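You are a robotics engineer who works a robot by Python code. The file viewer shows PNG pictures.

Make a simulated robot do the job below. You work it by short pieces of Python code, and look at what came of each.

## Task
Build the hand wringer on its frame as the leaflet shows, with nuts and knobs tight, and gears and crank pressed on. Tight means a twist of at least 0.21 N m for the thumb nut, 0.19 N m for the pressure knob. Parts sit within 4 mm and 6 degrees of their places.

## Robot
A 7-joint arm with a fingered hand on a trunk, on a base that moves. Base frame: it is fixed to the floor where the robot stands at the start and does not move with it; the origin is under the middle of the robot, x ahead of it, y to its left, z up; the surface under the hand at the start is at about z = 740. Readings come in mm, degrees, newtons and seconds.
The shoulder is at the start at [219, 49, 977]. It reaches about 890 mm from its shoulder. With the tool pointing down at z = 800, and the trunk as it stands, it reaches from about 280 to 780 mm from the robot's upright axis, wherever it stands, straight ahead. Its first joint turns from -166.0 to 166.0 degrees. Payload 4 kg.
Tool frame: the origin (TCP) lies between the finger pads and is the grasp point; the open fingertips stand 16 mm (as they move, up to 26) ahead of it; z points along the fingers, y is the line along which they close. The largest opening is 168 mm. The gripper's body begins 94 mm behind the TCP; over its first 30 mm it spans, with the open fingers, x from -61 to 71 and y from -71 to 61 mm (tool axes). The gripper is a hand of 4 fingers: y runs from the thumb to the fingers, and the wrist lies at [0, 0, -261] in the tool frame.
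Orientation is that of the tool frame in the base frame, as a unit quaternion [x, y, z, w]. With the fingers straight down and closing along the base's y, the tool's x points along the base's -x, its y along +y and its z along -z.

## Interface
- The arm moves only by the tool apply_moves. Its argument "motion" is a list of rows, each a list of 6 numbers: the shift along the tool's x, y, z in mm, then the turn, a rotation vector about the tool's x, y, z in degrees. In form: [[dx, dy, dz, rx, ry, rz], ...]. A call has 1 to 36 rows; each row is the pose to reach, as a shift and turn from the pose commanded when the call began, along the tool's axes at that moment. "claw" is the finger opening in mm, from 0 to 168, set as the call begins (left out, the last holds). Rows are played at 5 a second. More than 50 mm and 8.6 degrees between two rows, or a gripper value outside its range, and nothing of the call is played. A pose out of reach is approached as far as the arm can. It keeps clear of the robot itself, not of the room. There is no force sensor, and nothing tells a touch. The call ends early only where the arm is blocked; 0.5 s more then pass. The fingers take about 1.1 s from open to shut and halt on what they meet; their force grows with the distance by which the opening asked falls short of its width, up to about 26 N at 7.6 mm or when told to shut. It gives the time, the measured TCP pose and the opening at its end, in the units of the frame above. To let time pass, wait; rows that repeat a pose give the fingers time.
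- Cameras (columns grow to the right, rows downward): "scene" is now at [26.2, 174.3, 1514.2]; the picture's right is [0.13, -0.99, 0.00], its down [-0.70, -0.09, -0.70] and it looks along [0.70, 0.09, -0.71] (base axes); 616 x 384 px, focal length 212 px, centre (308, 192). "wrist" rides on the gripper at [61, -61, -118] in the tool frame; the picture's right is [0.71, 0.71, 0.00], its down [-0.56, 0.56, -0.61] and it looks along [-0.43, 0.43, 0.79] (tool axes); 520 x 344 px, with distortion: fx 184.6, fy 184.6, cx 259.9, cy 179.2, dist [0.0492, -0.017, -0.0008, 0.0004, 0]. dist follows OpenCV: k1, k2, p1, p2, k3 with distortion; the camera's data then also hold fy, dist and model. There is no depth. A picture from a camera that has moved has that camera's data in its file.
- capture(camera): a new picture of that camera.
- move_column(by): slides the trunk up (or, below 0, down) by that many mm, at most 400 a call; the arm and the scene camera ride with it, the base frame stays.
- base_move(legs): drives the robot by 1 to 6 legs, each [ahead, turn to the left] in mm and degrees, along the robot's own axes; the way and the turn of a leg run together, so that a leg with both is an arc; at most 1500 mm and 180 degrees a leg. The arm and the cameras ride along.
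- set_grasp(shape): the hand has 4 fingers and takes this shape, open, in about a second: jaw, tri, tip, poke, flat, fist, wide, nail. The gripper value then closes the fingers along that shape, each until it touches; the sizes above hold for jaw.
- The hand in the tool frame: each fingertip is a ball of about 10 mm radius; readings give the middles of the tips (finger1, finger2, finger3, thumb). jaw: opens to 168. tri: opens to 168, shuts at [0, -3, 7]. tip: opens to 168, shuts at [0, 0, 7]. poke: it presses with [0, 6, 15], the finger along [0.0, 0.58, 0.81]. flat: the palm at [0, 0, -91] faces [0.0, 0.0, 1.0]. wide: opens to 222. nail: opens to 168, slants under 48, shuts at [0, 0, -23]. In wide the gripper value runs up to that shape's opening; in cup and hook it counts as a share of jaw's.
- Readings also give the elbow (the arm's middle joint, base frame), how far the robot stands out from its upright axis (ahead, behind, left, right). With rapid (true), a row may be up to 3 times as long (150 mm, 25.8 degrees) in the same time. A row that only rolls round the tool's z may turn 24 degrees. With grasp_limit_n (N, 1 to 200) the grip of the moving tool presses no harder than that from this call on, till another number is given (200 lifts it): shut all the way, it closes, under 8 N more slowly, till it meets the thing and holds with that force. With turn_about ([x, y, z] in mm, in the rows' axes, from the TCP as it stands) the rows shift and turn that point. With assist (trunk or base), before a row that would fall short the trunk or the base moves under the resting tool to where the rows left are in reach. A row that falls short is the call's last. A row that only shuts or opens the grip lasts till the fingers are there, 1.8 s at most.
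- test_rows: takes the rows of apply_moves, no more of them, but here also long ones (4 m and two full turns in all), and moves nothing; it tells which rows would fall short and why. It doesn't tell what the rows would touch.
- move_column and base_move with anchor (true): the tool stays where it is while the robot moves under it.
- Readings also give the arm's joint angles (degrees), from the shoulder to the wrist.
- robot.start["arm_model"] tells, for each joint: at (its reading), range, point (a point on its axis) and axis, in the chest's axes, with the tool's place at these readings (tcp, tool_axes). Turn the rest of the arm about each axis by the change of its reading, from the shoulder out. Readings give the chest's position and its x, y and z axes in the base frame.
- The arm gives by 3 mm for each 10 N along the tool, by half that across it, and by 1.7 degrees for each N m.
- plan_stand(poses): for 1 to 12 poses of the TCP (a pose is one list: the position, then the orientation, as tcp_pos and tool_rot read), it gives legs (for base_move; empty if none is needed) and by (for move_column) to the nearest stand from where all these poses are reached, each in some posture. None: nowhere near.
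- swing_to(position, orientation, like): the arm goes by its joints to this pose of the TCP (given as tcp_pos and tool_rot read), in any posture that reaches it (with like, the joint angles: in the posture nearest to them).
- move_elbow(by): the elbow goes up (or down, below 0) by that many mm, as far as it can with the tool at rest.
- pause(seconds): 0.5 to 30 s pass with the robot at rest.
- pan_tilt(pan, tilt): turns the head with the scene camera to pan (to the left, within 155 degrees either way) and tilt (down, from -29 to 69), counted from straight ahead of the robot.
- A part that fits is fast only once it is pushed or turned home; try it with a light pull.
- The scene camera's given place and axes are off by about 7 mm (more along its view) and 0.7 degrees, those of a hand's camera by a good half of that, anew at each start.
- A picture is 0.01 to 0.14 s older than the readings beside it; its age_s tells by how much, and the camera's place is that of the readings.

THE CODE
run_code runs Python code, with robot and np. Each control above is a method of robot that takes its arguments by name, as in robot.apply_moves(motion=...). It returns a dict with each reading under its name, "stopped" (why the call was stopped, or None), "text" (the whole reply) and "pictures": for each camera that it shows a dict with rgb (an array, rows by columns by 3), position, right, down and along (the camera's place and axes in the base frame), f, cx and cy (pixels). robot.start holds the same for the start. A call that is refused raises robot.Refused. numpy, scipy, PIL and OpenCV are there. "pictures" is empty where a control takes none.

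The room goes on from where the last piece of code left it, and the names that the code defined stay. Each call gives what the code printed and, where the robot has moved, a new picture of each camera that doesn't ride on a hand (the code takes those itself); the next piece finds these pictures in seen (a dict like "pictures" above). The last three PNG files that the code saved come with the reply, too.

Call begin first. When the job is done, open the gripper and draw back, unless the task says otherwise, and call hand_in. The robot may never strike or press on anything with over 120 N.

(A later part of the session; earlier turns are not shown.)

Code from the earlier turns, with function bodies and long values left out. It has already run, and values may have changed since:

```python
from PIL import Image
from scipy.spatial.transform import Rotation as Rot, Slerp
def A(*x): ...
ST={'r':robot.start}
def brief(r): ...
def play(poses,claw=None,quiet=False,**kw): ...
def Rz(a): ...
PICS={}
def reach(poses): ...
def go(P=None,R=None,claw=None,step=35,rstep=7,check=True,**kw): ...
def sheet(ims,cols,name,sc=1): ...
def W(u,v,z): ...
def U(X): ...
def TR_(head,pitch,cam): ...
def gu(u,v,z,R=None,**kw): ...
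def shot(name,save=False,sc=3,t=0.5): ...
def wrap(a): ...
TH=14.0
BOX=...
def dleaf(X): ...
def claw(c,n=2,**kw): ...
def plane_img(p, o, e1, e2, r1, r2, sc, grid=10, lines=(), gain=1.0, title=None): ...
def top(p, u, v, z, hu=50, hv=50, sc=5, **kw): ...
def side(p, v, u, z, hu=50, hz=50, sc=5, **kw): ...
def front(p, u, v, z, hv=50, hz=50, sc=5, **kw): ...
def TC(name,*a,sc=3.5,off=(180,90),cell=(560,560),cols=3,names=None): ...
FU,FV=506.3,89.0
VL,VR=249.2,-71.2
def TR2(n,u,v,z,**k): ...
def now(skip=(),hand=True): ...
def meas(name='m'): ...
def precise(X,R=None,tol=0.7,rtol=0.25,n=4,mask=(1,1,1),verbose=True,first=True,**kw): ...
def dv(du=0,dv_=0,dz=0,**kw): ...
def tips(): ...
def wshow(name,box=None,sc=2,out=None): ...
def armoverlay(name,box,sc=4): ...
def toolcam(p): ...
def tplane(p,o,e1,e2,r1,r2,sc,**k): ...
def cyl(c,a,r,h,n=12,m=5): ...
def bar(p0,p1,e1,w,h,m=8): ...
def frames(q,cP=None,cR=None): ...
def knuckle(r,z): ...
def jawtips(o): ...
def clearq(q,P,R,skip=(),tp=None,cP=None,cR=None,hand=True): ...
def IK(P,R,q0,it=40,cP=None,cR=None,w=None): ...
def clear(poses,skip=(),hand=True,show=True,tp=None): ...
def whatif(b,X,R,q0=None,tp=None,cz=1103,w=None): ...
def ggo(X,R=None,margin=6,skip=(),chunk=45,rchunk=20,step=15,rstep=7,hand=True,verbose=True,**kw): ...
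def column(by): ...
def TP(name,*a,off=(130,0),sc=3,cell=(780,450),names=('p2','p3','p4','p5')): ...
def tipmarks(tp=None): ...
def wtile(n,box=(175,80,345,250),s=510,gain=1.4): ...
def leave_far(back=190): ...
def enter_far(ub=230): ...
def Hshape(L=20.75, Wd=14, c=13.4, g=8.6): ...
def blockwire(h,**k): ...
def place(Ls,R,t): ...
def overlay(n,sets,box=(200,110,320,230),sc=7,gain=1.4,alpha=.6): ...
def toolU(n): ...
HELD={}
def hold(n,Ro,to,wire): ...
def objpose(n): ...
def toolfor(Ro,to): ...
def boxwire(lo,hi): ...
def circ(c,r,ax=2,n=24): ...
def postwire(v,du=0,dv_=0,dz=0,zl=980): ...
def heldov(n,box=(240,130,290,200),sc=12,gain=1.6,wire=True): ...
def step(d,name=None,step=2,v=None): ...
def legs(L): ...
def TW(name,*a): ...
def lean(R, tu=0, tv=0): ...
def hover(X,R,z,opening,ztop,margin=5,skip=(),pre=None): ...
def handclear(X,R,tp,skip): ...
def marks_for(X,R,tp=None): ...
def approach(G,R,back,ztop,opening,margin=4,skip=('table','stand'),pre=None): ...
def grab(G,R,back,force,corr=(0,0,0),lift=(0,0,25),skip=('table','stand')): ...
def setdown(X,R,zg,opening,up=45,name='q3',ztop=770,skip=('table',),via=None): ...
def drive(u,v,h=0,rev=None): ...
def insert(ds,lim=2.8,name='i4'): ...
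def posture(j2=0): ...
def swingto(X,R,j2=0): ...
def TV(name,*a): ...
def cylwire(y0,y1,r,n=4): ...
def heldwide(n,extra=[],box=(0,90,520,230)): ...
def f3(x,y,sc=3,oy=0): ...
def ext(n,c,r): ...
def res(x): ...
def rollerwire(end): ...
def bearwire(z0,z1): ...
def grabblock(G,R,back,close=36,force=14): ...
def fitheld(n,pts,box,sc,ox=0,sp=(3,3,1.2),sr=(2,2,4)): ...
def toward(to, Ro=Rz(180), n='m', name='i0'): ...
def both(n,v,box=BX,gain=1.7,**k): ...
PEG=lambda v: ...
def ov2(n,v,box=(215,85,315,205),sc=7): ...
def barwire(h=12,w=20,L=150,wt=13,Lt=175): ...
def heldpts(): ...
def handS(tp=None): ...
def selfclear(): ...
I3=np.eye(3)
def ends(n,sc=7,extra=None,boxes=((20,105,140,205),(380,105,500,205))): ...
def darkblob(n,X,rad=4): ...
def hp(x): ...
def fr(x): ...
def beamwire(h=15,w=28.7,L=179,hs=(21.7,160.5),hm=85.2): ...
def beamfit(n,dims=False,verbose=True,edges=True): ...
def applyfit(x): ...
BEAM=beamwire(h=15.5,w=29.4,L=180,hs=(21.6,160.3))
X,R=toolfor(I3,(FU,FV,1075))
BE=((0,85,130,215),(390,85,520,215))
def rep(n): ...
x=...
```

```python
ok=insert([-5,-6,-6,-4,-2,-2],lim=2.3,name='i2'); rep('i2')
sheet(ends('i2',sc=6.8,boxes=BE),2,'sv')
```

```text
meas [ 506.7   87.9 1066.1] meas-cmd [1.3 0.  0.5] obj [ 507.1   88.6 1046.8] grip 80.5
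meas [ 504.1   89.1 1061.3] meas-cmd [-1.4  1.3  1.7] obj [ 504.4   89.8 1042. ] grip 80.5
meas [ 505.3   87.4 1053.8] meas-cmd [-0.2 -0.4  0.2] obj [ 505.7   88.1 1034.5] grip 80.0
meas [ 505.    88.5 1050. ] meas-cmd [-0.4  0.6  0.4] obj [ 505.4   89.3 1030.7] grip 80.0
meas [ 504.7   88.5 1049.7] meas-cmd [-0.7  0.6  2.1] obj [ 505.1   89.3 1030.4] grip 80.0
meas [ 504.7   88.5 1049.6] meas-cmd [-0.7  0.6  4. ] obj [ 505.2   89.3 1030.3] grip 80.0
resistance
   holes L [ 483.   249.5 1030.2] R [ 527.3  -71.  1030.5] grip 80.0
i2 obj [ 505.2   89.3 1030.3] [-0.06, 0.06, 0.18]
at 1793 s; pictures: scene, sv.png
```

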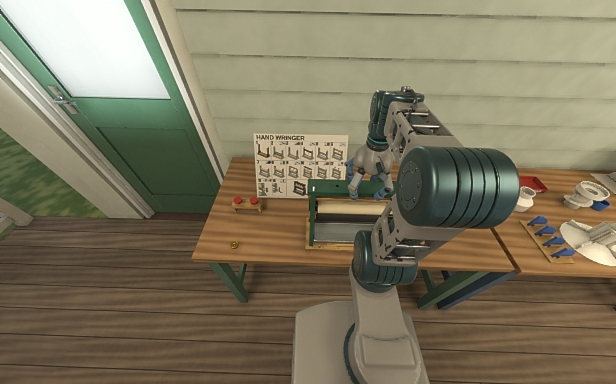

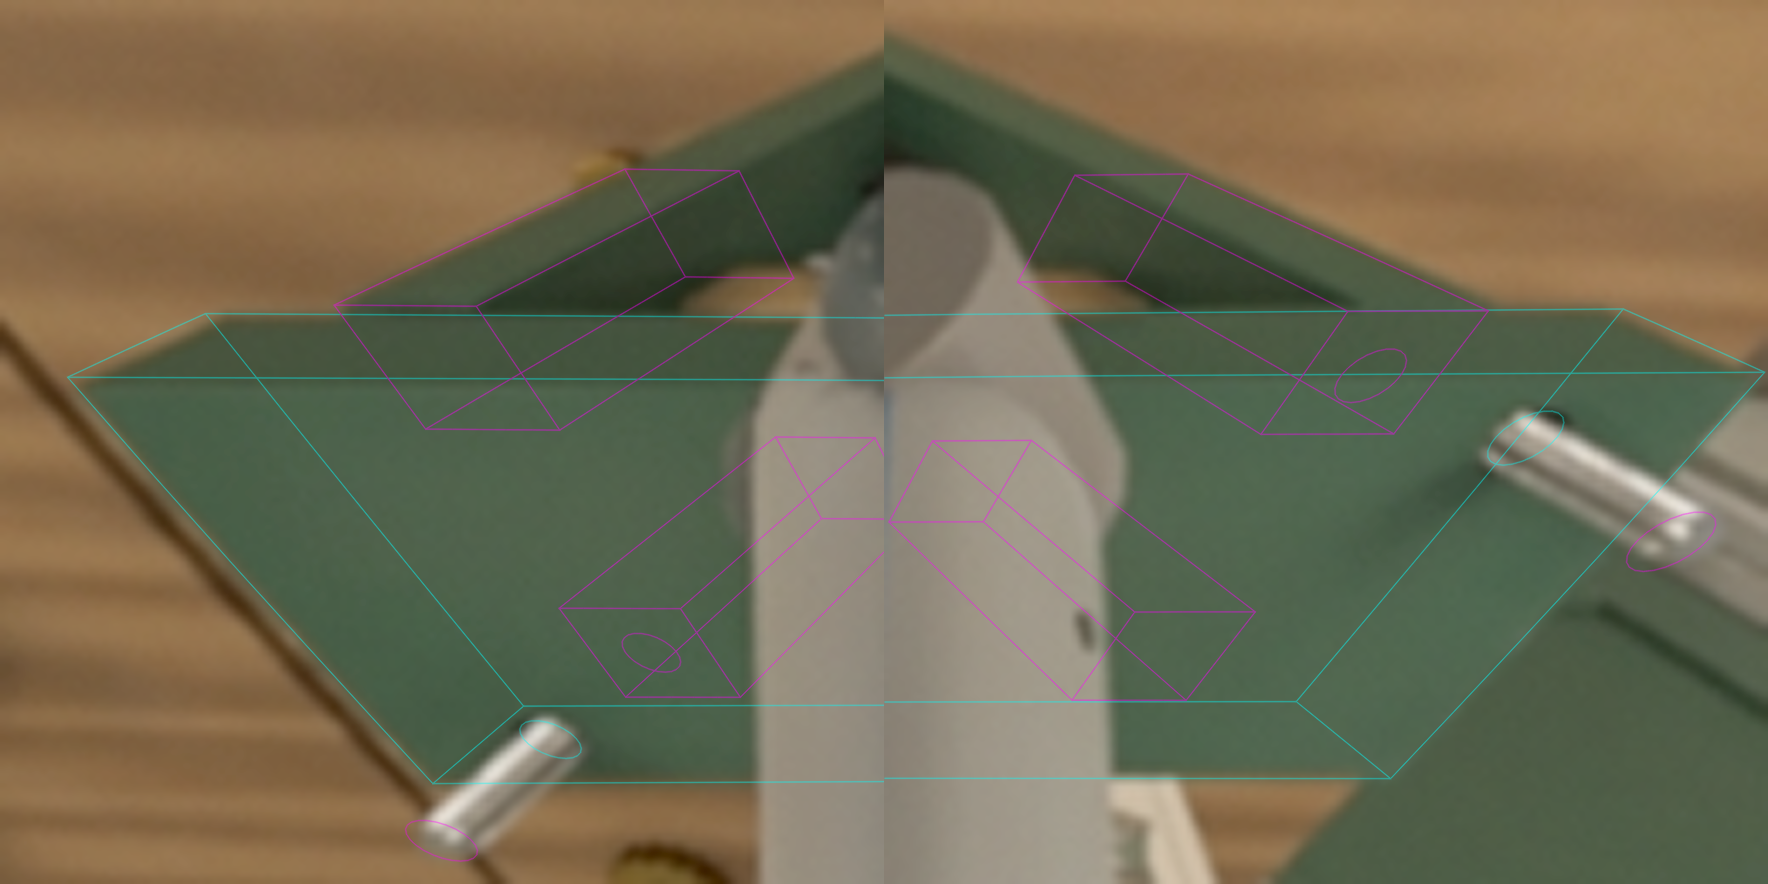

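```python
step((0,0,3),'i2')
claw(90,n=3); claw(110,n=3); HELD.clear(); dv(0,0,45,step=12,quiet=True); claw(10,n=6); shot('j0')
BOX['beamF']=((476,-92,1028),(536.5,270,1046))
ggo((490,230,1100),TR_(0,86,180),chunk=80,step=25,margin=10,verbose=False); shot('j1')
ggo((500,400,1100),TR_(0,84,150),chunk=80,step=25,verbose=False)
ggo((506,410,1040),lean(TR_(0,90,90),0,14),chunk=80,step=25,margin=10); claw(100,n=5)
shot('a1')
sheet([side('a1',VL+8,FU,1015,70,70,5,gain=1.6),wtile('a1',box=(170,120,350,300),s=700)],2,'sv')
sheet([overlay(n,[(place(BEAM,I3,A(506,FV,1030)),(0,255,255))],box=(0,60,520,200),sc=3.4,alpha=.3) for n in('j0','j1')],1,'sv1')
```

```text
meas [ 505.1   89.2 1050.7] meas-cmd [-0.3  1.3  2.1] obj [ 505.5   90.  1031.4] grip 80.0
Traceback (most recent call last):
  File "code167", line 6, in <module>
    ggo((506,410,1040),lean(TR_(0,90,90),0,14),chunk=80,step=25,margin=10); claw(100,n=5)
    ~~~^^^^^^^^^^^^^^^^^^^^^^^^^^^^^^^^^^^^^^^^^^^^^^^^^^^^^^^^^^^^^^^^^^^
  File "code35", line 9, in ggo
    go(Pk,Rk,step=step,rstep=rstep,quiet=True,**kw)
    ~~^^^^^^^^^^^^^^^^^^^^^^^^^^^^^^^^^^^^^^^^^^^^^
  File "code5", line 22, in go
    if not ok: raise RuntimeError('unreachable: '+t)
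               ^^^^^^^^^^^^^^^^^^^^^^^^^^^^^^^^^^^^^
RuntimeError: unreachable: would fall short: row 2, 3 (row 2: the arm can't take that pose from this posture; short by 4.0 mm and 4.0 degrees; another posture of the arm reaches the last pose; with assist the robot looks for a place from which the rows are in reach)
fingertips at the last pose, as now bent (base frame): [[400.0, 530.0, 1031.0], [404.0, 512.0, 1037.0], [385.0, 507.0, 1036.0], [380.0, 526.0, 1031.0]]
at 1811 s; pictures: scene
```

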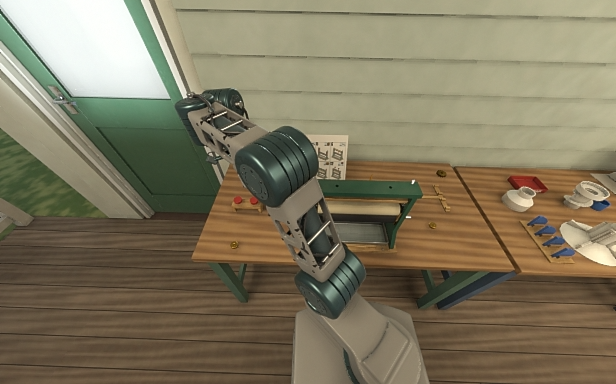

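```python
brief(ST['r']); claw(100,n=5); now()
shot('a1')
sheet([side('a1',VL+8,FU,1015,70,70,5,gain=1.6),wtile('a1',box=(120,70,400,344),s=715)[:700,:700]],2,'sv')
sheet([overlay(n,[(place(BEAM,I3,A(506,FV,1030)),(0,255,255))],box=(0,60,520,200),sc=3.4,alpha=.3) for n in('j0','j1')],1,'sv1')
```

```text
t 1811.3 tcp [ 390.4  518.7 1055.9] err [-0.5  1.3  0.9] rot err 0.3 grip 9.9 J [-45.1, -3.9, 20.5, 81.0, 62.1, 79.5, 18.9] 
clear [('beamF', (77, 'tip', 0)), ('upL', (93, 'tip', 0)), ('studL', (93, 'tip', 0)), ('barF', (96, 'tip', 0))] q [-45.  -4.  21.  81.  62.  79.  19.] ikerr 0.0
Traceback (most recent call last):
  File "code168", line 3, in <module>
    sheet([side('a1',VL+8,FU,1015,70,70,5,gain=1.6),wtile('a1',box=(120,70,400,344),s=715)[:700,:700]],2,'sv')
    ~~~~~^^^^^^^^^^^^^^^^^^^^^^^^^^^^^^^^^^^^^^^^^^^^^^^^^^^^^^^^^^^^^^^^^^^^^^^^^^^^^^^^^^^^^^^^^^^^^^^^^^^^^
  File "code7", line 9, in sheet
    for i,im in enumerate(ims): S[i//cols*h:i//cols*h+h,i%cols*w:i%cols*w+w]=im
                                ~^^^^^^^^^^^^^^^^^^^^^^^^^^^^^^^^^^^^^^^^^^^
ValueError: could not broadcast input array from shape (699,700,3) into shape (700,700,3)
at 1814 s; pictures: scene
```

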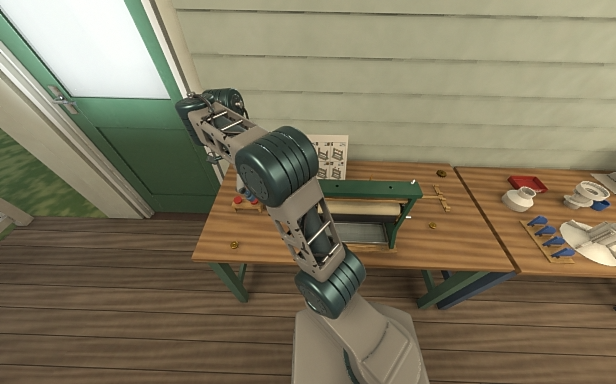

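```python
def sheet(ims,cols,name,sc=1):
    h=max(i.shape[0] for i in ims); w=max(i.shape[1] for i in ims); rows=(len(ims)+cols-1)//cols
    S=np.zeros((h*rows,w*cols,3),np.uint8)
    for i,im in enumerate(ims): S[i//cols*h:i//cols*h+im.shape[0],i%cols*w:i%cols*w+im.shape[1]]=im
    im=Image.fromarray(S)
    if sc!=1: im=im.resize((int(im.width*sc),int(im.height*sc)),Image.LANCZOS)
    im.save(name+'.png')
sheet([side('a1',VL+8,FU,1015,70,70,5,gain=1.6),wtile('a1',box=(120,70,400,344),s=700)],2,'sv')
sheet([overlay(n,[(place(BEAM,I3,A(506,FV,1030)),(0,255,255))],box=(0,60,520,200),sc=3.4,alpha=.3) for n in('j0','j1')],1,'sv1')
```

```text
at 1814 s; pictures: sv.png, sv1.png
```

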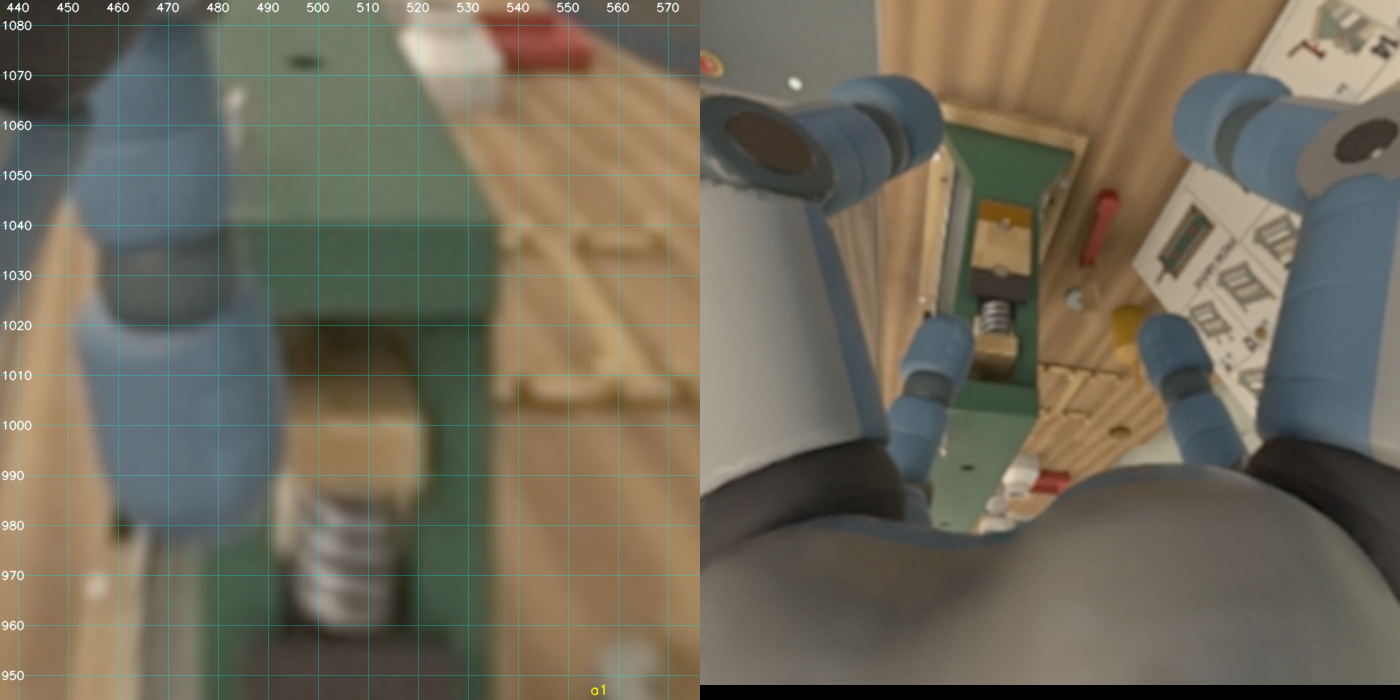

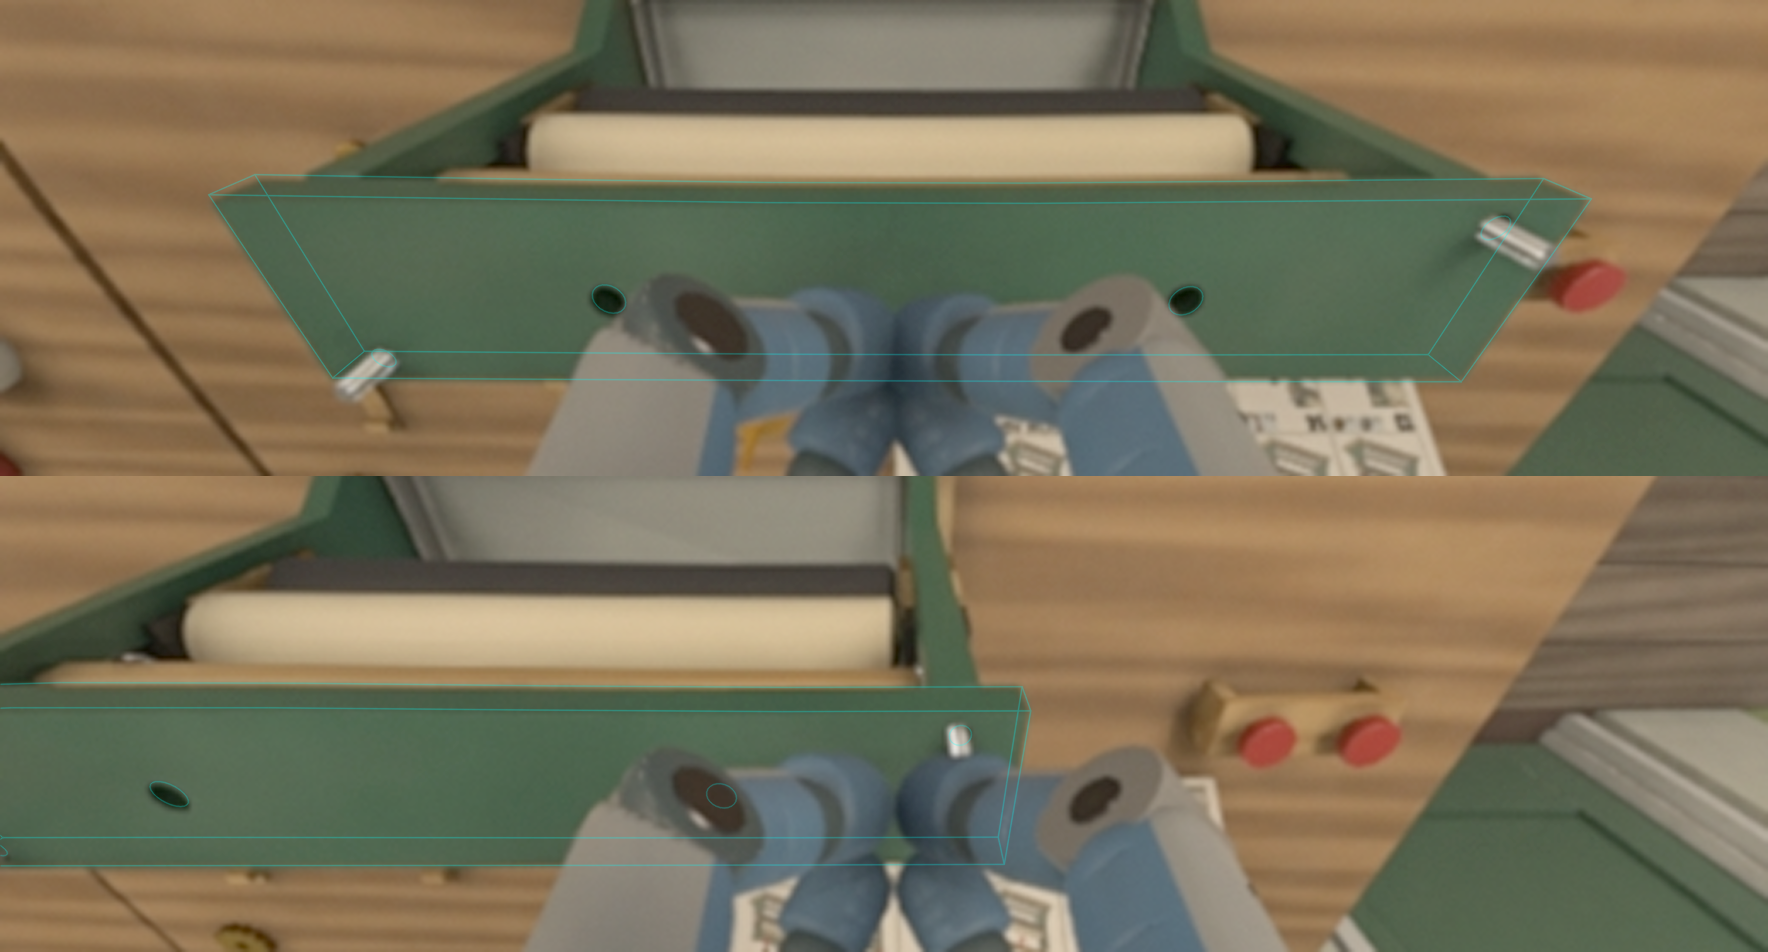

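```python
BOX['beamF']=((476,-92,1028),(536.5,270,1046))
claw(44,grasp_limit_n=200)
Rn=TR_(0,90,180)
swingto((450,520,960),Rn)
ggo((439,559,850),Rn,chunk=80,step=25,margin=10)
approach((439,559,758.7),Rn,35,752,46,skip=('table','stand','nutB'))
sheet([top('m',439,559,752,22,22,16,gain=1.4,grid=5),wtile('m',box=(235,125,285,175),s=704)],2,'sv1')
```

```text
like [-48.   0.  21.  98.  -0.  62.   5.] 0.0 clear 95
t 1817.3 tcp [310.4 613.5 960.2] err [-0.4  0.1  0.2] rot err 0.4 grip 43.9 J [-46.9, -2.3, 20.6, 97.8, 0.6, 61.7, 5.1] 
clear [('nutB', (82, 'tip', 0)), ('table', (95, 'tip', 0)), ('knobs', (138, 'fing', 0)), ('beamF', (196, 'shoulder', 0))] q [-49.  -4.  37.  96.   0.  47.   9.] ikerr 0.0
at [439.6 559.1 794.1] err [0.6 0.1 0.4] rot [0.03, -0.26, 0.38] iters 2 cmd off [-1.3 -1.  -0.6]
clear [('knobs', (115, 'fing', 0)), ('beamF', (189, 'upper', 0)), ('studL', (190, 'upper', 0)), ('footL', (197, 'link1', 0))] q [-49.  -4.  44.  96.   0.  39.   9.] ikerr 0.0
at 1825 s; pictures: scene, sv.png, sv1.png
```

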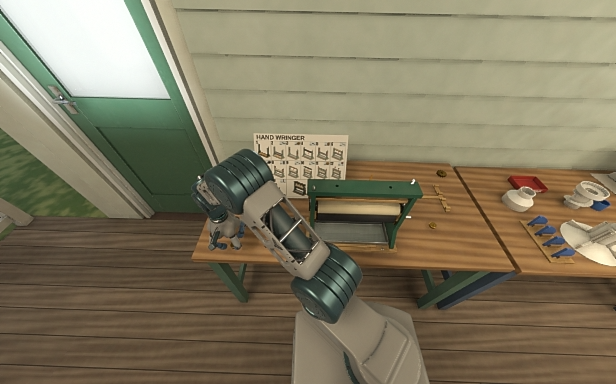

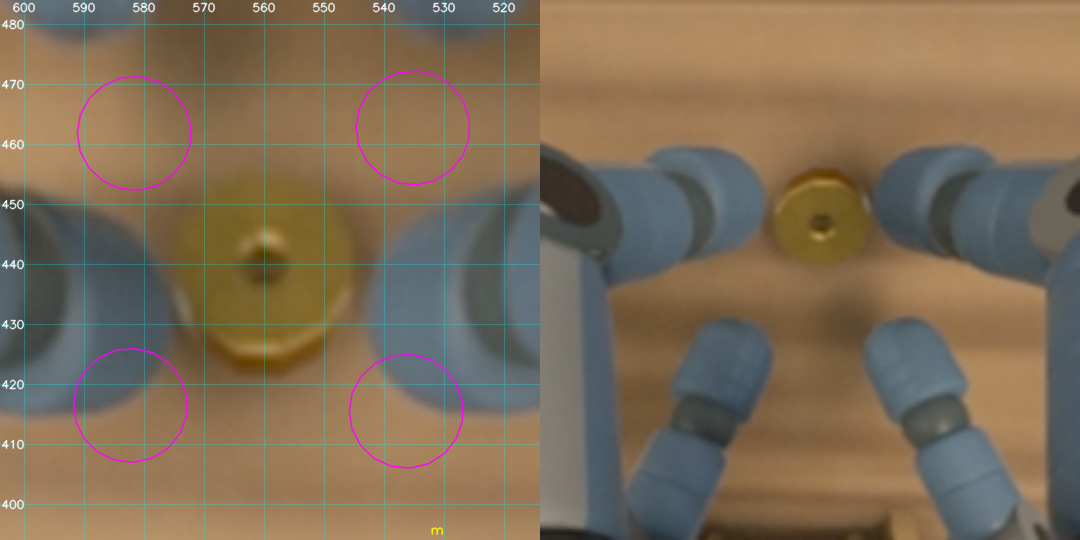

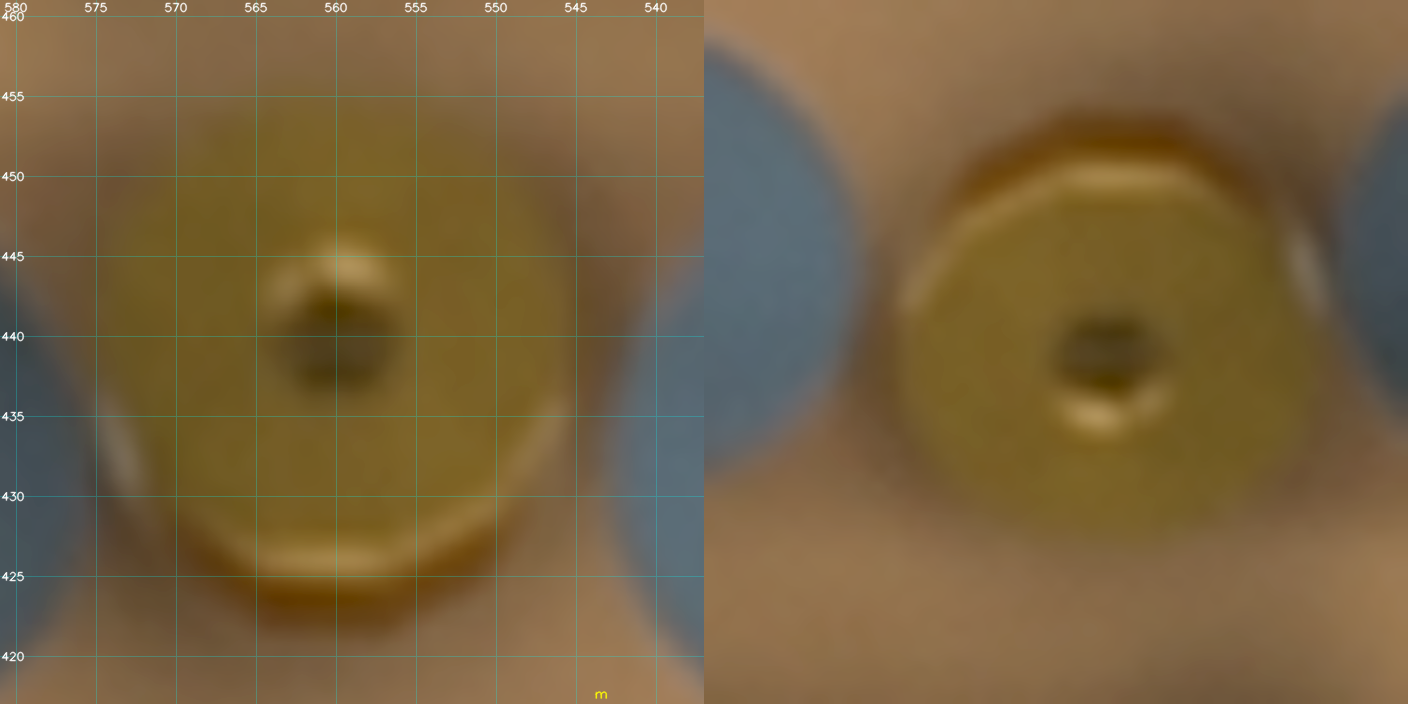

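```python
Rn=TR_(0,90,195); G=(440.6,560,758.3)
gu(G[0],G[1],790,Rn,quiet=True); dv(0,0,-27,step=7,quiet=True); precise(G,Rn,first=False,n=3,tol=0.6); shot('q0',t=0); print(tips())
r=claw(0,n=5,grasp_limit_n=12); print(r['grip_width'],r['fingertips']); meas('q1'); print(tips())
dv(0,0,25,step=5,quiet=True); meas('q2'); print(ST['r']['grip_width'],ST['r']['fingertips'])
def gon(r,z,n=12,a0=15): t=np.radians(a0+np.arange(n+1)*360/n); return np.c_[r*np.cos(t),r*np.sin(t),0*t+z]
NUT=[gon(15.3,0),gon(15.3,10),circ((0,0,10),4.3)]
hold('q1',I3,(440.6,560,741),NUT)
sheet([heldov(n,box=(225,125,295,195),sc=8) for n in('q0','q1','q2')],3,'sv')
```

```text
at [440.2 558.7 757.6] err [-0.4 -1.3 -0.7] rot [0.03, -0.21, 0.01] iters 2 cmd off [-0.8 -1.  -0.4]
[[412.4 575.4 750.6]
 [456.3 586.6 750.7]
 [467.  542.4 750.8]
 [423.4 530.8 750.8]]
26.0 [[22.4, -0.3, 6.1], [-0.6, 22.2, 5.4], [-20.5, -0.2, 5.8], [-0.3, -20.5, 5.8]]
[[420.7 569.8 751. ]
 [451.8 577.8 751.9]
 [457.9 548.5 751.5]
 [430.2 541.  751.3]]
26.0 [[22.4, -0.3, 6.1], [-0.6, 22.2, 5.4], [-20.5, -0.2, 5.8], [-0.3, -20.5, 5.8]]
at 1834 s; pictures: scene, sv.png
```

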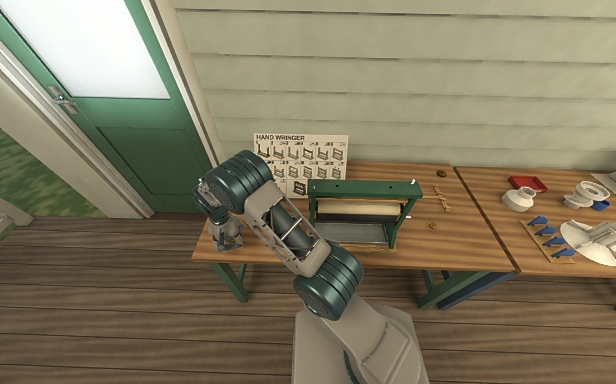

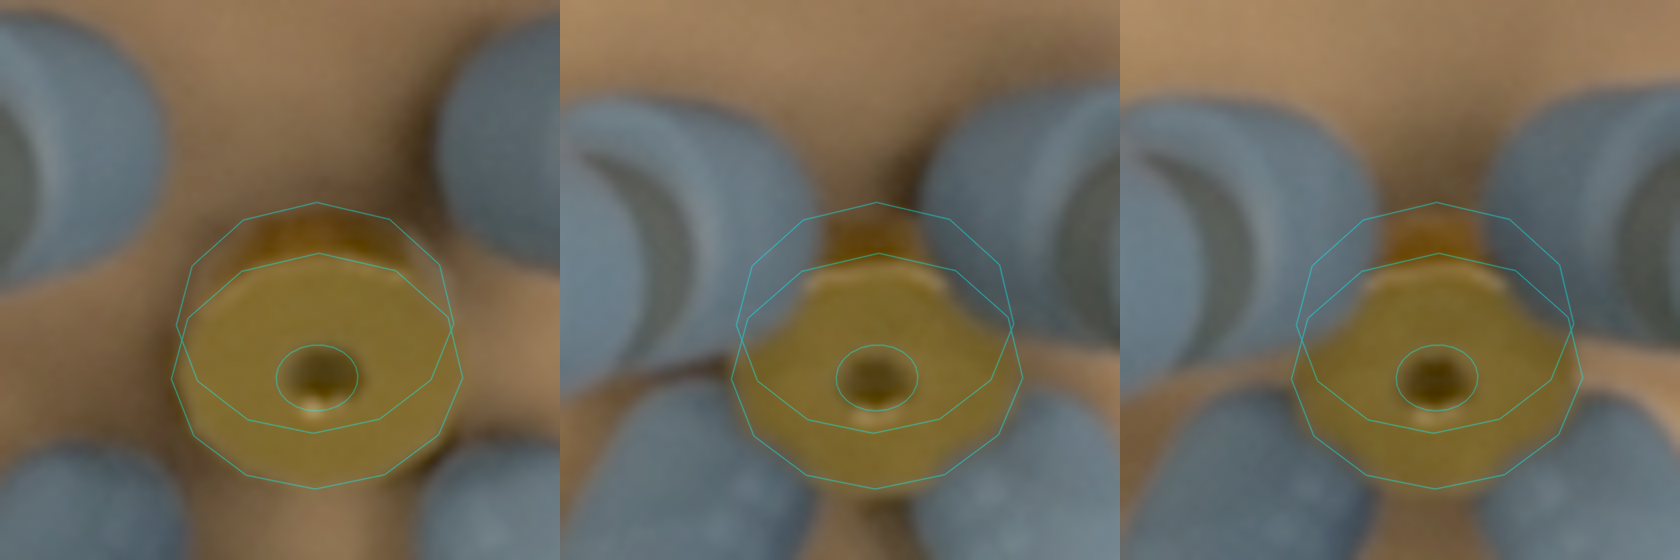

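```python
print(HELD['t'])
HELD['t']=A(.95,.85,HELD['t'][2]-1.2)
BOX.pop('nutB')
SL=A(484.5,249.3); SR=A(527.7,-71.2)
def Rcam(ca): return TR_(0,90,ca)
ggo((445,520,950),Rcam(215),chunk=80,step=25,verbose=False)
ggo((470,370,1090),Rcam(260),chunk=80,step=25)
ggo((SL[0],SL[1],1098),Rcam(300),chunk=60,step=20,margin=5)
HELD['R']=(Rz(-TH)@Rcam(300)).T@Rz(120-15)   # keep the polygon's phase: grasped at camang 195
meas('m')
STUD=lambda S:[circ((S[0],S[1],1045.5),3),circ((S[0],S[1],1063),3)]
def ov3(n,S,box=(225,105,295,195),sc=8):
    Ro,to=objpose(n); print('obj',to)
    return overlay(n,[(place(HELD['wire'],Ro,to),(0,255,255)),(STUD(S),(255,0,255))],box=box,sc=sc,gain=1.4,alpha=.4)
sheet([ov3('m',SL)],1,'sv'); brief(ST['r'])
```

```text
[ 0.3  1.2 16.4]
clear [('beamF', (80, 'tip', 0)), ('studL', (84, 'fing', 0)), ('upL', (100, 'tip', 0)), ('barF', (107, 'tip', 0))] q [-25. -15.  -3. 101.  -1.  82. -83.] ikerr 0.0
clear [('studL', (21, 'held', 0)), ('beamF', (36, 'tip', 0)), ('upL', (54, 'tip', 0)), ('barF', (76, 'tip', 0))] q [  -5.  -24.  -12.  108.   -1.   83. -134.] ikerr 0.0
obj [ 482.9  249.7 1083.5]
t 1845.0 tcp [ 408.8  359.2 1098.4] err [-1.   0.1  0.4] rot err 0.2 grip 27.0 J [-5.2, -23.8, -11.3, 108.1, -1.0, 83.3, -133.7]
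at 1845 s; pictures: scene, sv.png
```

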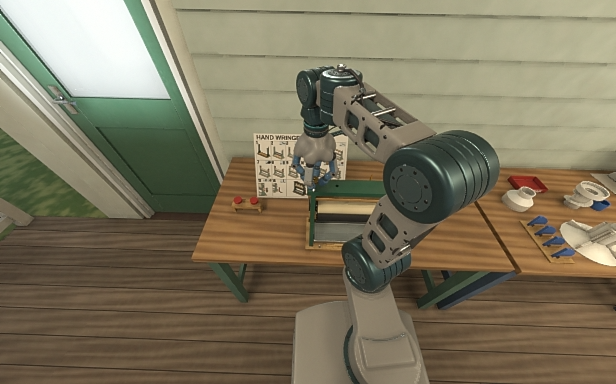

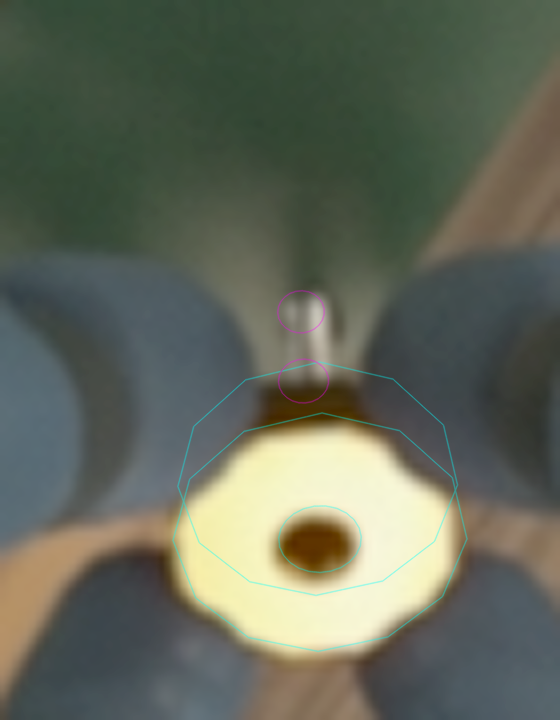

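```python
HELD['t']=A(.1,1.4,15.8); SL=A(483.8,249.1)
PICS['n0']=PICS['m']
for ca,n in((210,'n1'),(120,'n2')):
    go(W(SL[0],SL[1],1098),Rcam(ca),rstep=15,quiet=True); meas(n)
print(ST['r']['fingertips'])
sheet([ov3(n,SL) for n in('n0','n1','n2')],3,'sv'); brief(ST['r'])
```

```text
[[22.4, -0.3, 6.1], [-0.6, 22.2, 5.4], [-20.5, -0.2, 5.8], [0.1, -20.9, 5.5]]
obj [ 482.6  250.7 1082.9]
obj [ 485.5  251.  1082.9]
obj [ 486.1  248.8 1082.7]
t 1849.5 tcp [ 409.8  358.8 1098.3] err [0.6 0.1 0.3] rot err 0.1 grip 25.9 J [-32.3, 19.8, -12.3, 109.0, -0.6, 83.4, 29.2]
at 1849 s; pictures: scene, sv.png
```

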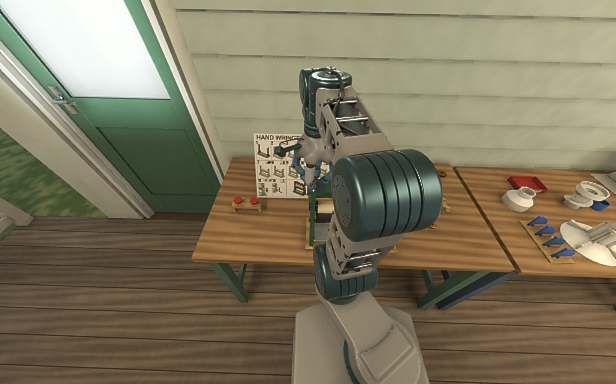

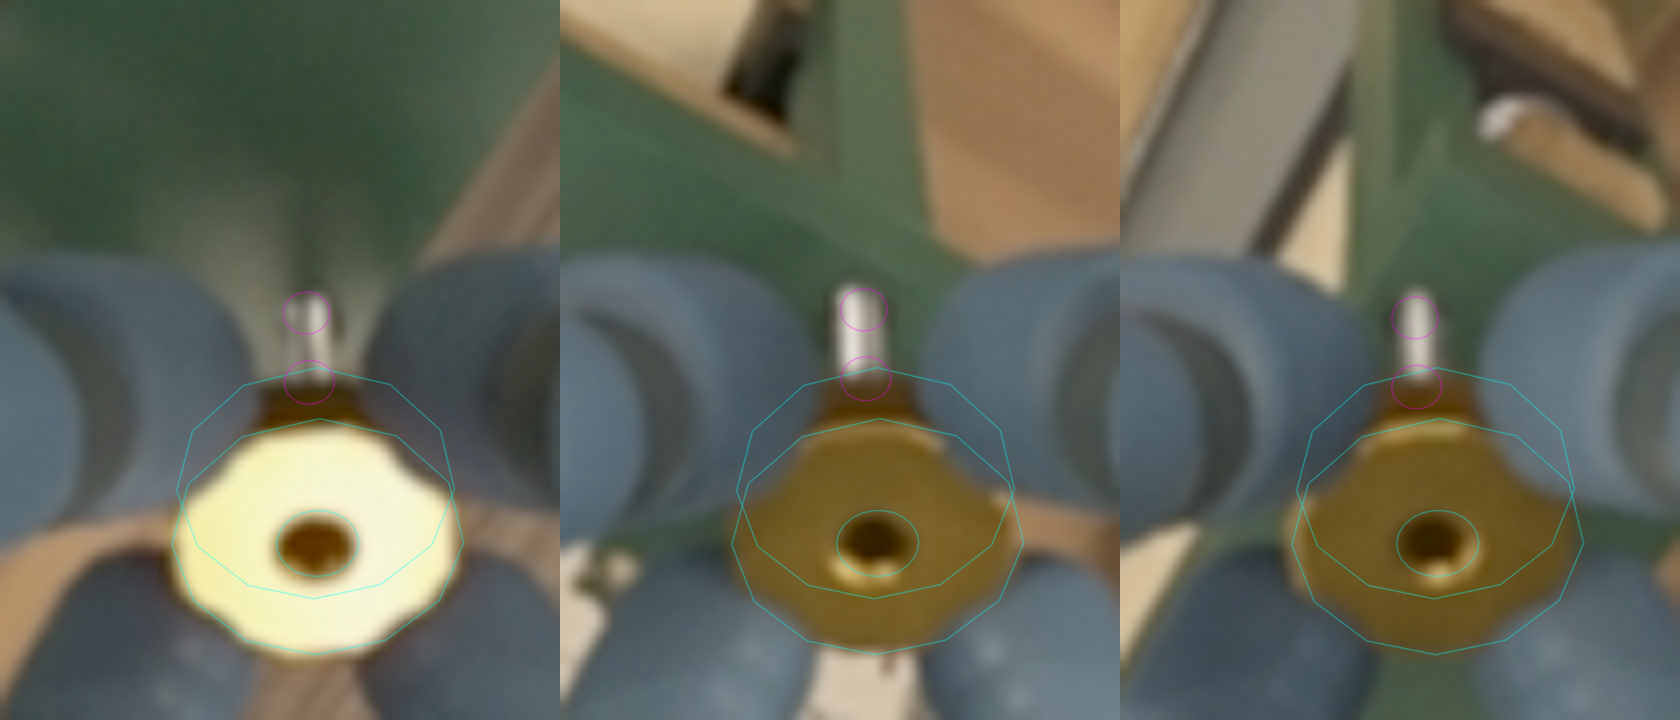

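```python
HELD['t']=HELD['t']-A(.3,.3,0)
def nutpose(S,z,ca):
    R=Rcam(ca); return A(S[0],S[1],z)-(Rz(-TH)@R)@HELD['t'],R
def centre(S,z,ca,n=4,tol=.5,name='m',dz=True):
    X,R=nutpose(S,z,ca)
    for k in range(n):
        Pm,Rm=meas(name); to=objpose(name)[1]; e=A(S[0],S[1],z)-to; re=Rot.from_matrix(R@Rm.T).as_rotvec()
        if np.abs(e[:2]).max()<tol or k==n-1: break
        if not dz: e[2]=0
        go(ST['P']+W(*e)*.8,Rot.from_rotvec(re*.6).as_matrix()@ST['R'],quiet=True,check=False,step=3)
    print('obj',to,'tilt',np.degrees(-re).round(2).tolist(),'iters',k)
go(W(SL[0],SL[1],1098),Rcam(225),rstep=15,quiet=True)
X,R=nutpose(SL,1080,315); go(W(*X),R,rstep=15)
X,R=nutpose(SL,1067,315); go(W(*X),R,step=5,quiet=True); centre(SL,1067,315)
ok=insert([-2,-1.5,-1.5,-1.5,-1.5],lim=1.8,name='i0'); print(ST['r']['fingertips'])
sheet([ov3(n,SL) for n in('m','i0')],2,'sv'); brief(ST['r'])
```

```text
t 1853.3 tcp [ 411.2  358.4 1096.1] err [ 0.9 -0.4  0.3] rot err 0.3 grip 25.9 J [-4.1, -25.7, -11.3, 108.5, 0.0, 82.7, -148.8] 
obj [ 484.2  249.2 1068.8] tilt [0.11, -0.03, -0.1] iters 0
meas [ 486.   249.2 1082.1] meas-cmd [1.1 0.3 1.3] obj [ 485.   249.4 1066.3] grip 25.9
meas [ 484.6  250.9 1080.1] meas-cmd [-0.3  2.   0.8] obj [ 483.5  251.1 1064.3] grip 25.9
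meas [ 485.3  249.9 1077.3] meas-cmd [ 0.4  1.  -0.5] obj [ 484.3  250.1 1061.5] grip 25.9
meas [ 486.1  251.3 1076.3] meas-cmd [ 1.2  2.4 -0. ] obj [ 485.   251.5 1060.5] grip 25.9
meas [ 485.   250.2 1075.5] meas-cmd [0.1 1.3 0.7] obj [ 483.9  250.4 1059.7] grip 25.9
[[22.4, -0.3, 6.1], [-0.6, 22.2, 5.4], [-20.5, -0.2, 5.8], [0.1, -20.9, 5.5]]
obj [ 484.2  249.2 1068.8]
obj [ 483.9  250.4 1059.7]
t 1861.5 tcp [ 409.6  359.7 1075.3] err [-0.7  0.9  0.5] rot err 0.3 grip 25.9 J [-3.9, -26.3, -10.9, 112.3, 0.0, 78.5, -148.5]
at 1861 s; pictures: scene, sv.png
```

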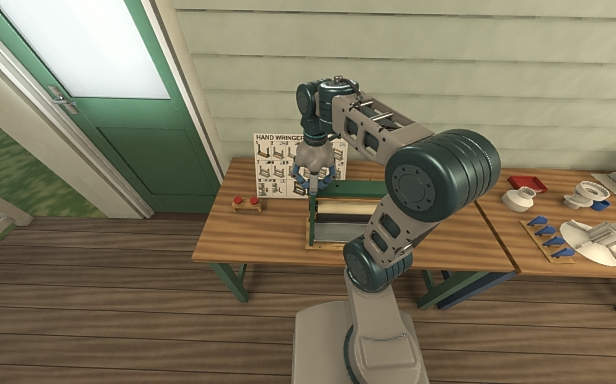

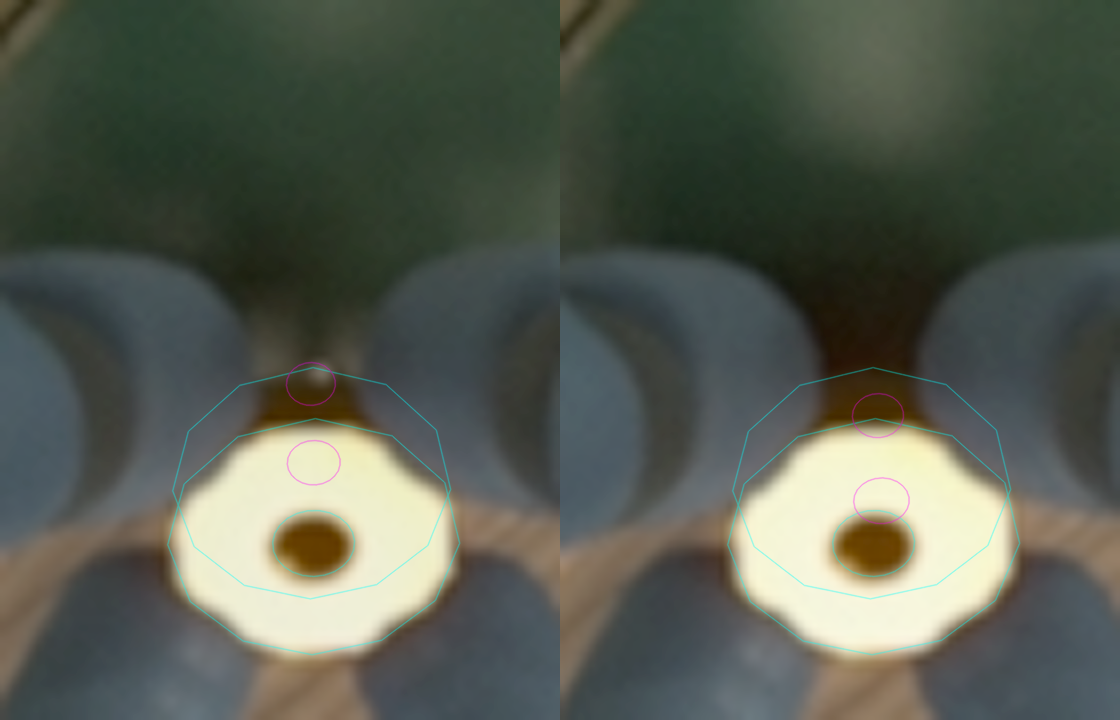

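```python
step((0,-1.1,-1),'i0')
ok=insert([-1.5,-1.5,-1.5,-1.5],lim=1.8,name='i1'); print(ST['r']['fingertips'])
sheet([ov3(n,SL) for n in('i0','i1')],2,'sv'); brief(ST['r'])
```

```text
meas [ 485.9  248.8 1074.2] meas-cmd [1.  1.  0.4] obj [ 484.8  249.  1058.4] grip 25.9
meas [ 484.8  249.4 1072.5] meas-cmd [-0.1  1.6  0.2] obj [ 483.8  249.6 1056.7] grip 25.9
meas [ 484.8  249.5 1071.3] meas-cmd [-0.1  1.7  0.5] obj [ 483.7  249.7 1055.5] grip 25.9
meas [ 484.8  248.8 1070.6] meas-cmd [-0.1  1.   1.3] obj [ 483.7  249.  1054.8] grip 25.9
meas [ 484.8  250.6 1069.3] meas-cmd [-0.1  2.8  1.5] obj [ 483.7  250.9 1053.5] grip 25.8
[[21.1, 0.4, 5.5], [-0.6, 22.2, 5.4], [-21.5, 0.6, 5.8], [0.3, -19.6, 6.0]]
obj [ 484.8  249.  1058.4]
obj [ 483.7  250.9 1053.5]
t 1867.8 tcp [ 409.8  361.  1069.1] err [-0.7  3.3  1.3] rot err 0.4 grip 25.8 J [-3.6, -26.4, -11.0, 113.7, -0.4, 77.1, -148.5]
at 1868 s; pictures: scene, sv.png
```

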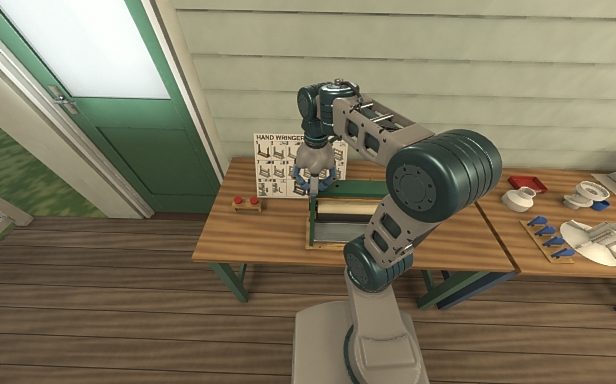

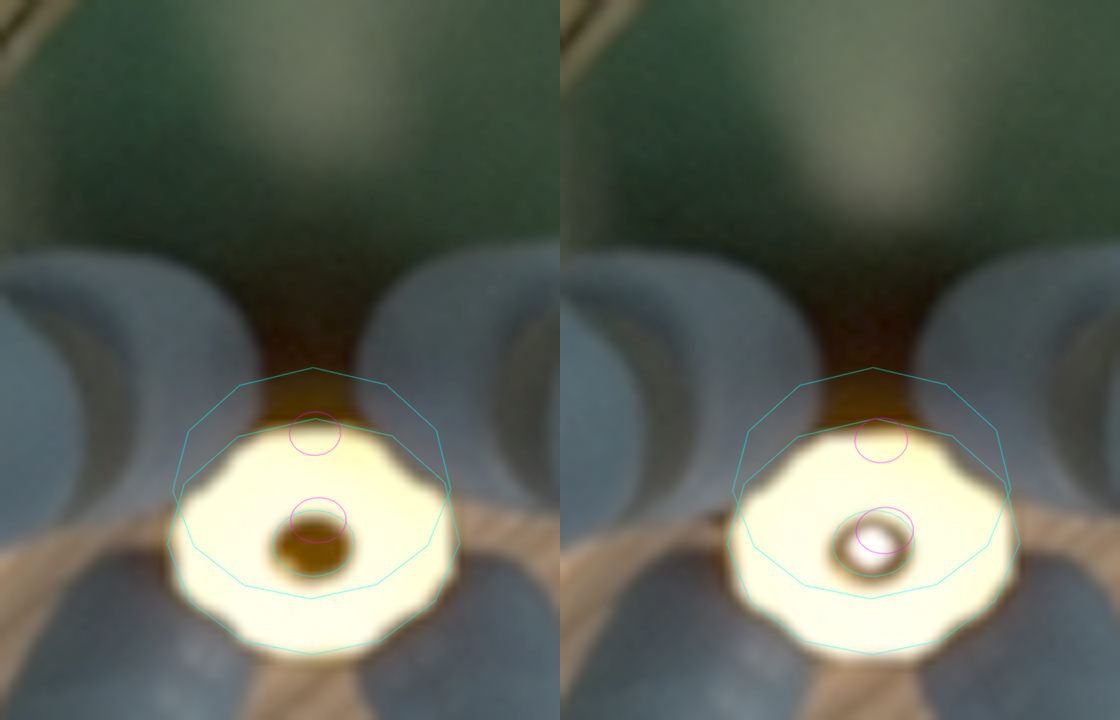

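```python
ok=insert([-1.5,-1.5,-1.5],lim=2.4,name='i2'); print(ST['r']['fingertips'])
sheet([ov3(n,SL) for n in('i1','i2')],2,'sv'); brief(ST['r'])
```

```text
meas [ 484.8  250.7 1069.1] meas-cmd [-0.1  2.9  2.8] obj [ 483.7  251.  1053.3] grip 25.8
resistance
[[21.1, 0.4, 5.5], [-0.6, 22.2, 5.4], [-20.1, 0.5, 5.9], [0.3, -19.6, 6.0]]
obj [ 483.7  250.9 1053.5]
obj [ 483.7  251.  1053.3]
t 1869.0 tcp [ 409.8  361.1 1068.9] err [-0.7  3.4  2.6] rot err 0.4 grip 25.8 J [-3.6, -26.4, -11.0, 113.7, -0.3, 77.0, -148.4]
at 1869 s; pictures: scene, sv.png
```

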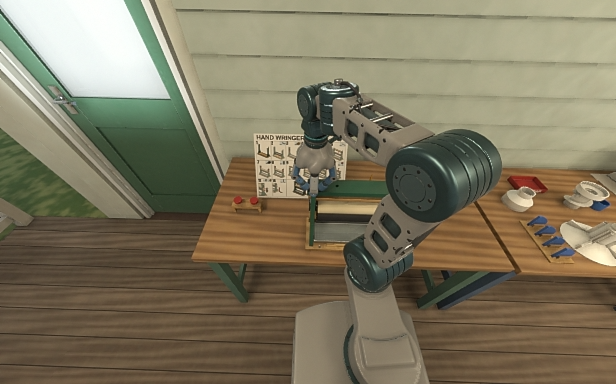

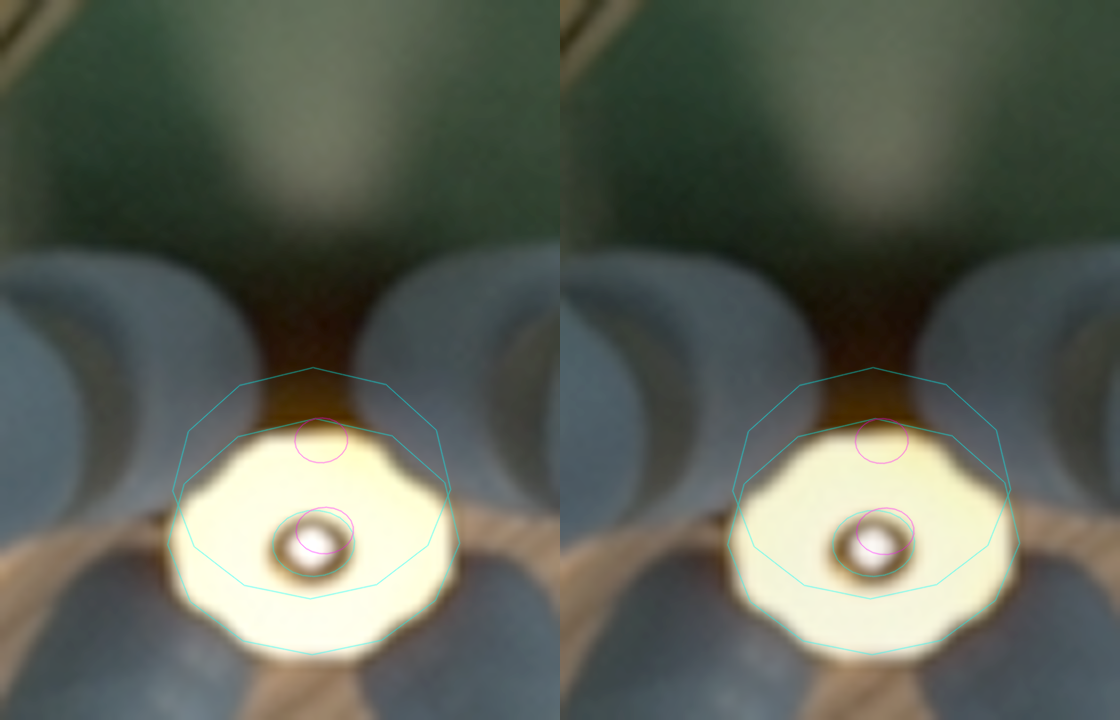

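```python
SC=dict(ca=315)
def screw(S,dca,z1,rstep=12,name='m',show=True):
    ca0=SC['ca']; z0=(U(ST['P'])+(Rz(-TH)@ST['R'])@HELD['t'])[2]; n=int(np.ceil(abs(dca)/rstep)); ps=[]
    for k in range(1,n+1):
        X,R=nutpose(S,z0+(z1-z0)*k/n,ca0+dca*k/n); ps.append((W(*X),R))
    ok,t=reach(ps)
    if not ok: raise RuntimeError(t)
    play(ps,quiet=True); SC['ca']=ca0+dca
    if not ST['ok']: raise RuntimeError('stopped')
    if show:
        Pm,Rm=meas(name); re=np.degrees(Rot.from_matrix(ST['R'].T@Rm).as_rotvec()); ft=A(ST['r']['fingertips'])
        tang=[ft[0][1],-ft[1][0],-ft[2][1],ft[3][0]]
        print('ca',SC['ca'],'obj',objpose(name)[1],'dz %.1f'%U(Pm-ST['P'])[2],'rot',re.round(2).tolist(),'grip',ST['r']['grip_width'],'tang',np.round(tang,1).tolist(),'J',np.round(ST['r']['joint angles']).astype(int).tolist())
S_=A(483.8,249.0)
for k,n in enumerate(('s0','s1','s2')): screw(S_,-60,1051-.2*k,name=n)
sheet([ov3(n,SL) for n in('s0','s1','s2')],3,'sv')
```

```text
ca 255 obj [ 484.7  250.6 1052. ] dz 1.0 rot [-0.32, -0.06, 0.2] grip 25.9 tang [0.4, 0.6, -0.5, 0.3] J [-12, -13, -13, 115, -1, 77, -92]
ca 195 obj [ 485.6  249.8 1052.8] dz 2.0 rot [-0.14, 0.11, 0.11] grip 25.9 tang [0.4, 0.6, -0.5, 0.3] J [-22, 2, -14, 116, 0, 77, -39]
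ca 135 obj [ 485.4  249.4 1052.8] dz 2.2 rot [-0.16, 0.1, 0.13] grip 26.0 tang [0.4, 0.6, -0.5, 0.3] J [-30, 17, -13, 116, 0, 77, 15]
obj [ 484.7  250.6 1052. ]
obj [ 485.6  249.8 1052.8]
obj [ 485.4  249.4 1052.8]
at 1875 s; pictures: scene, sv.png
```

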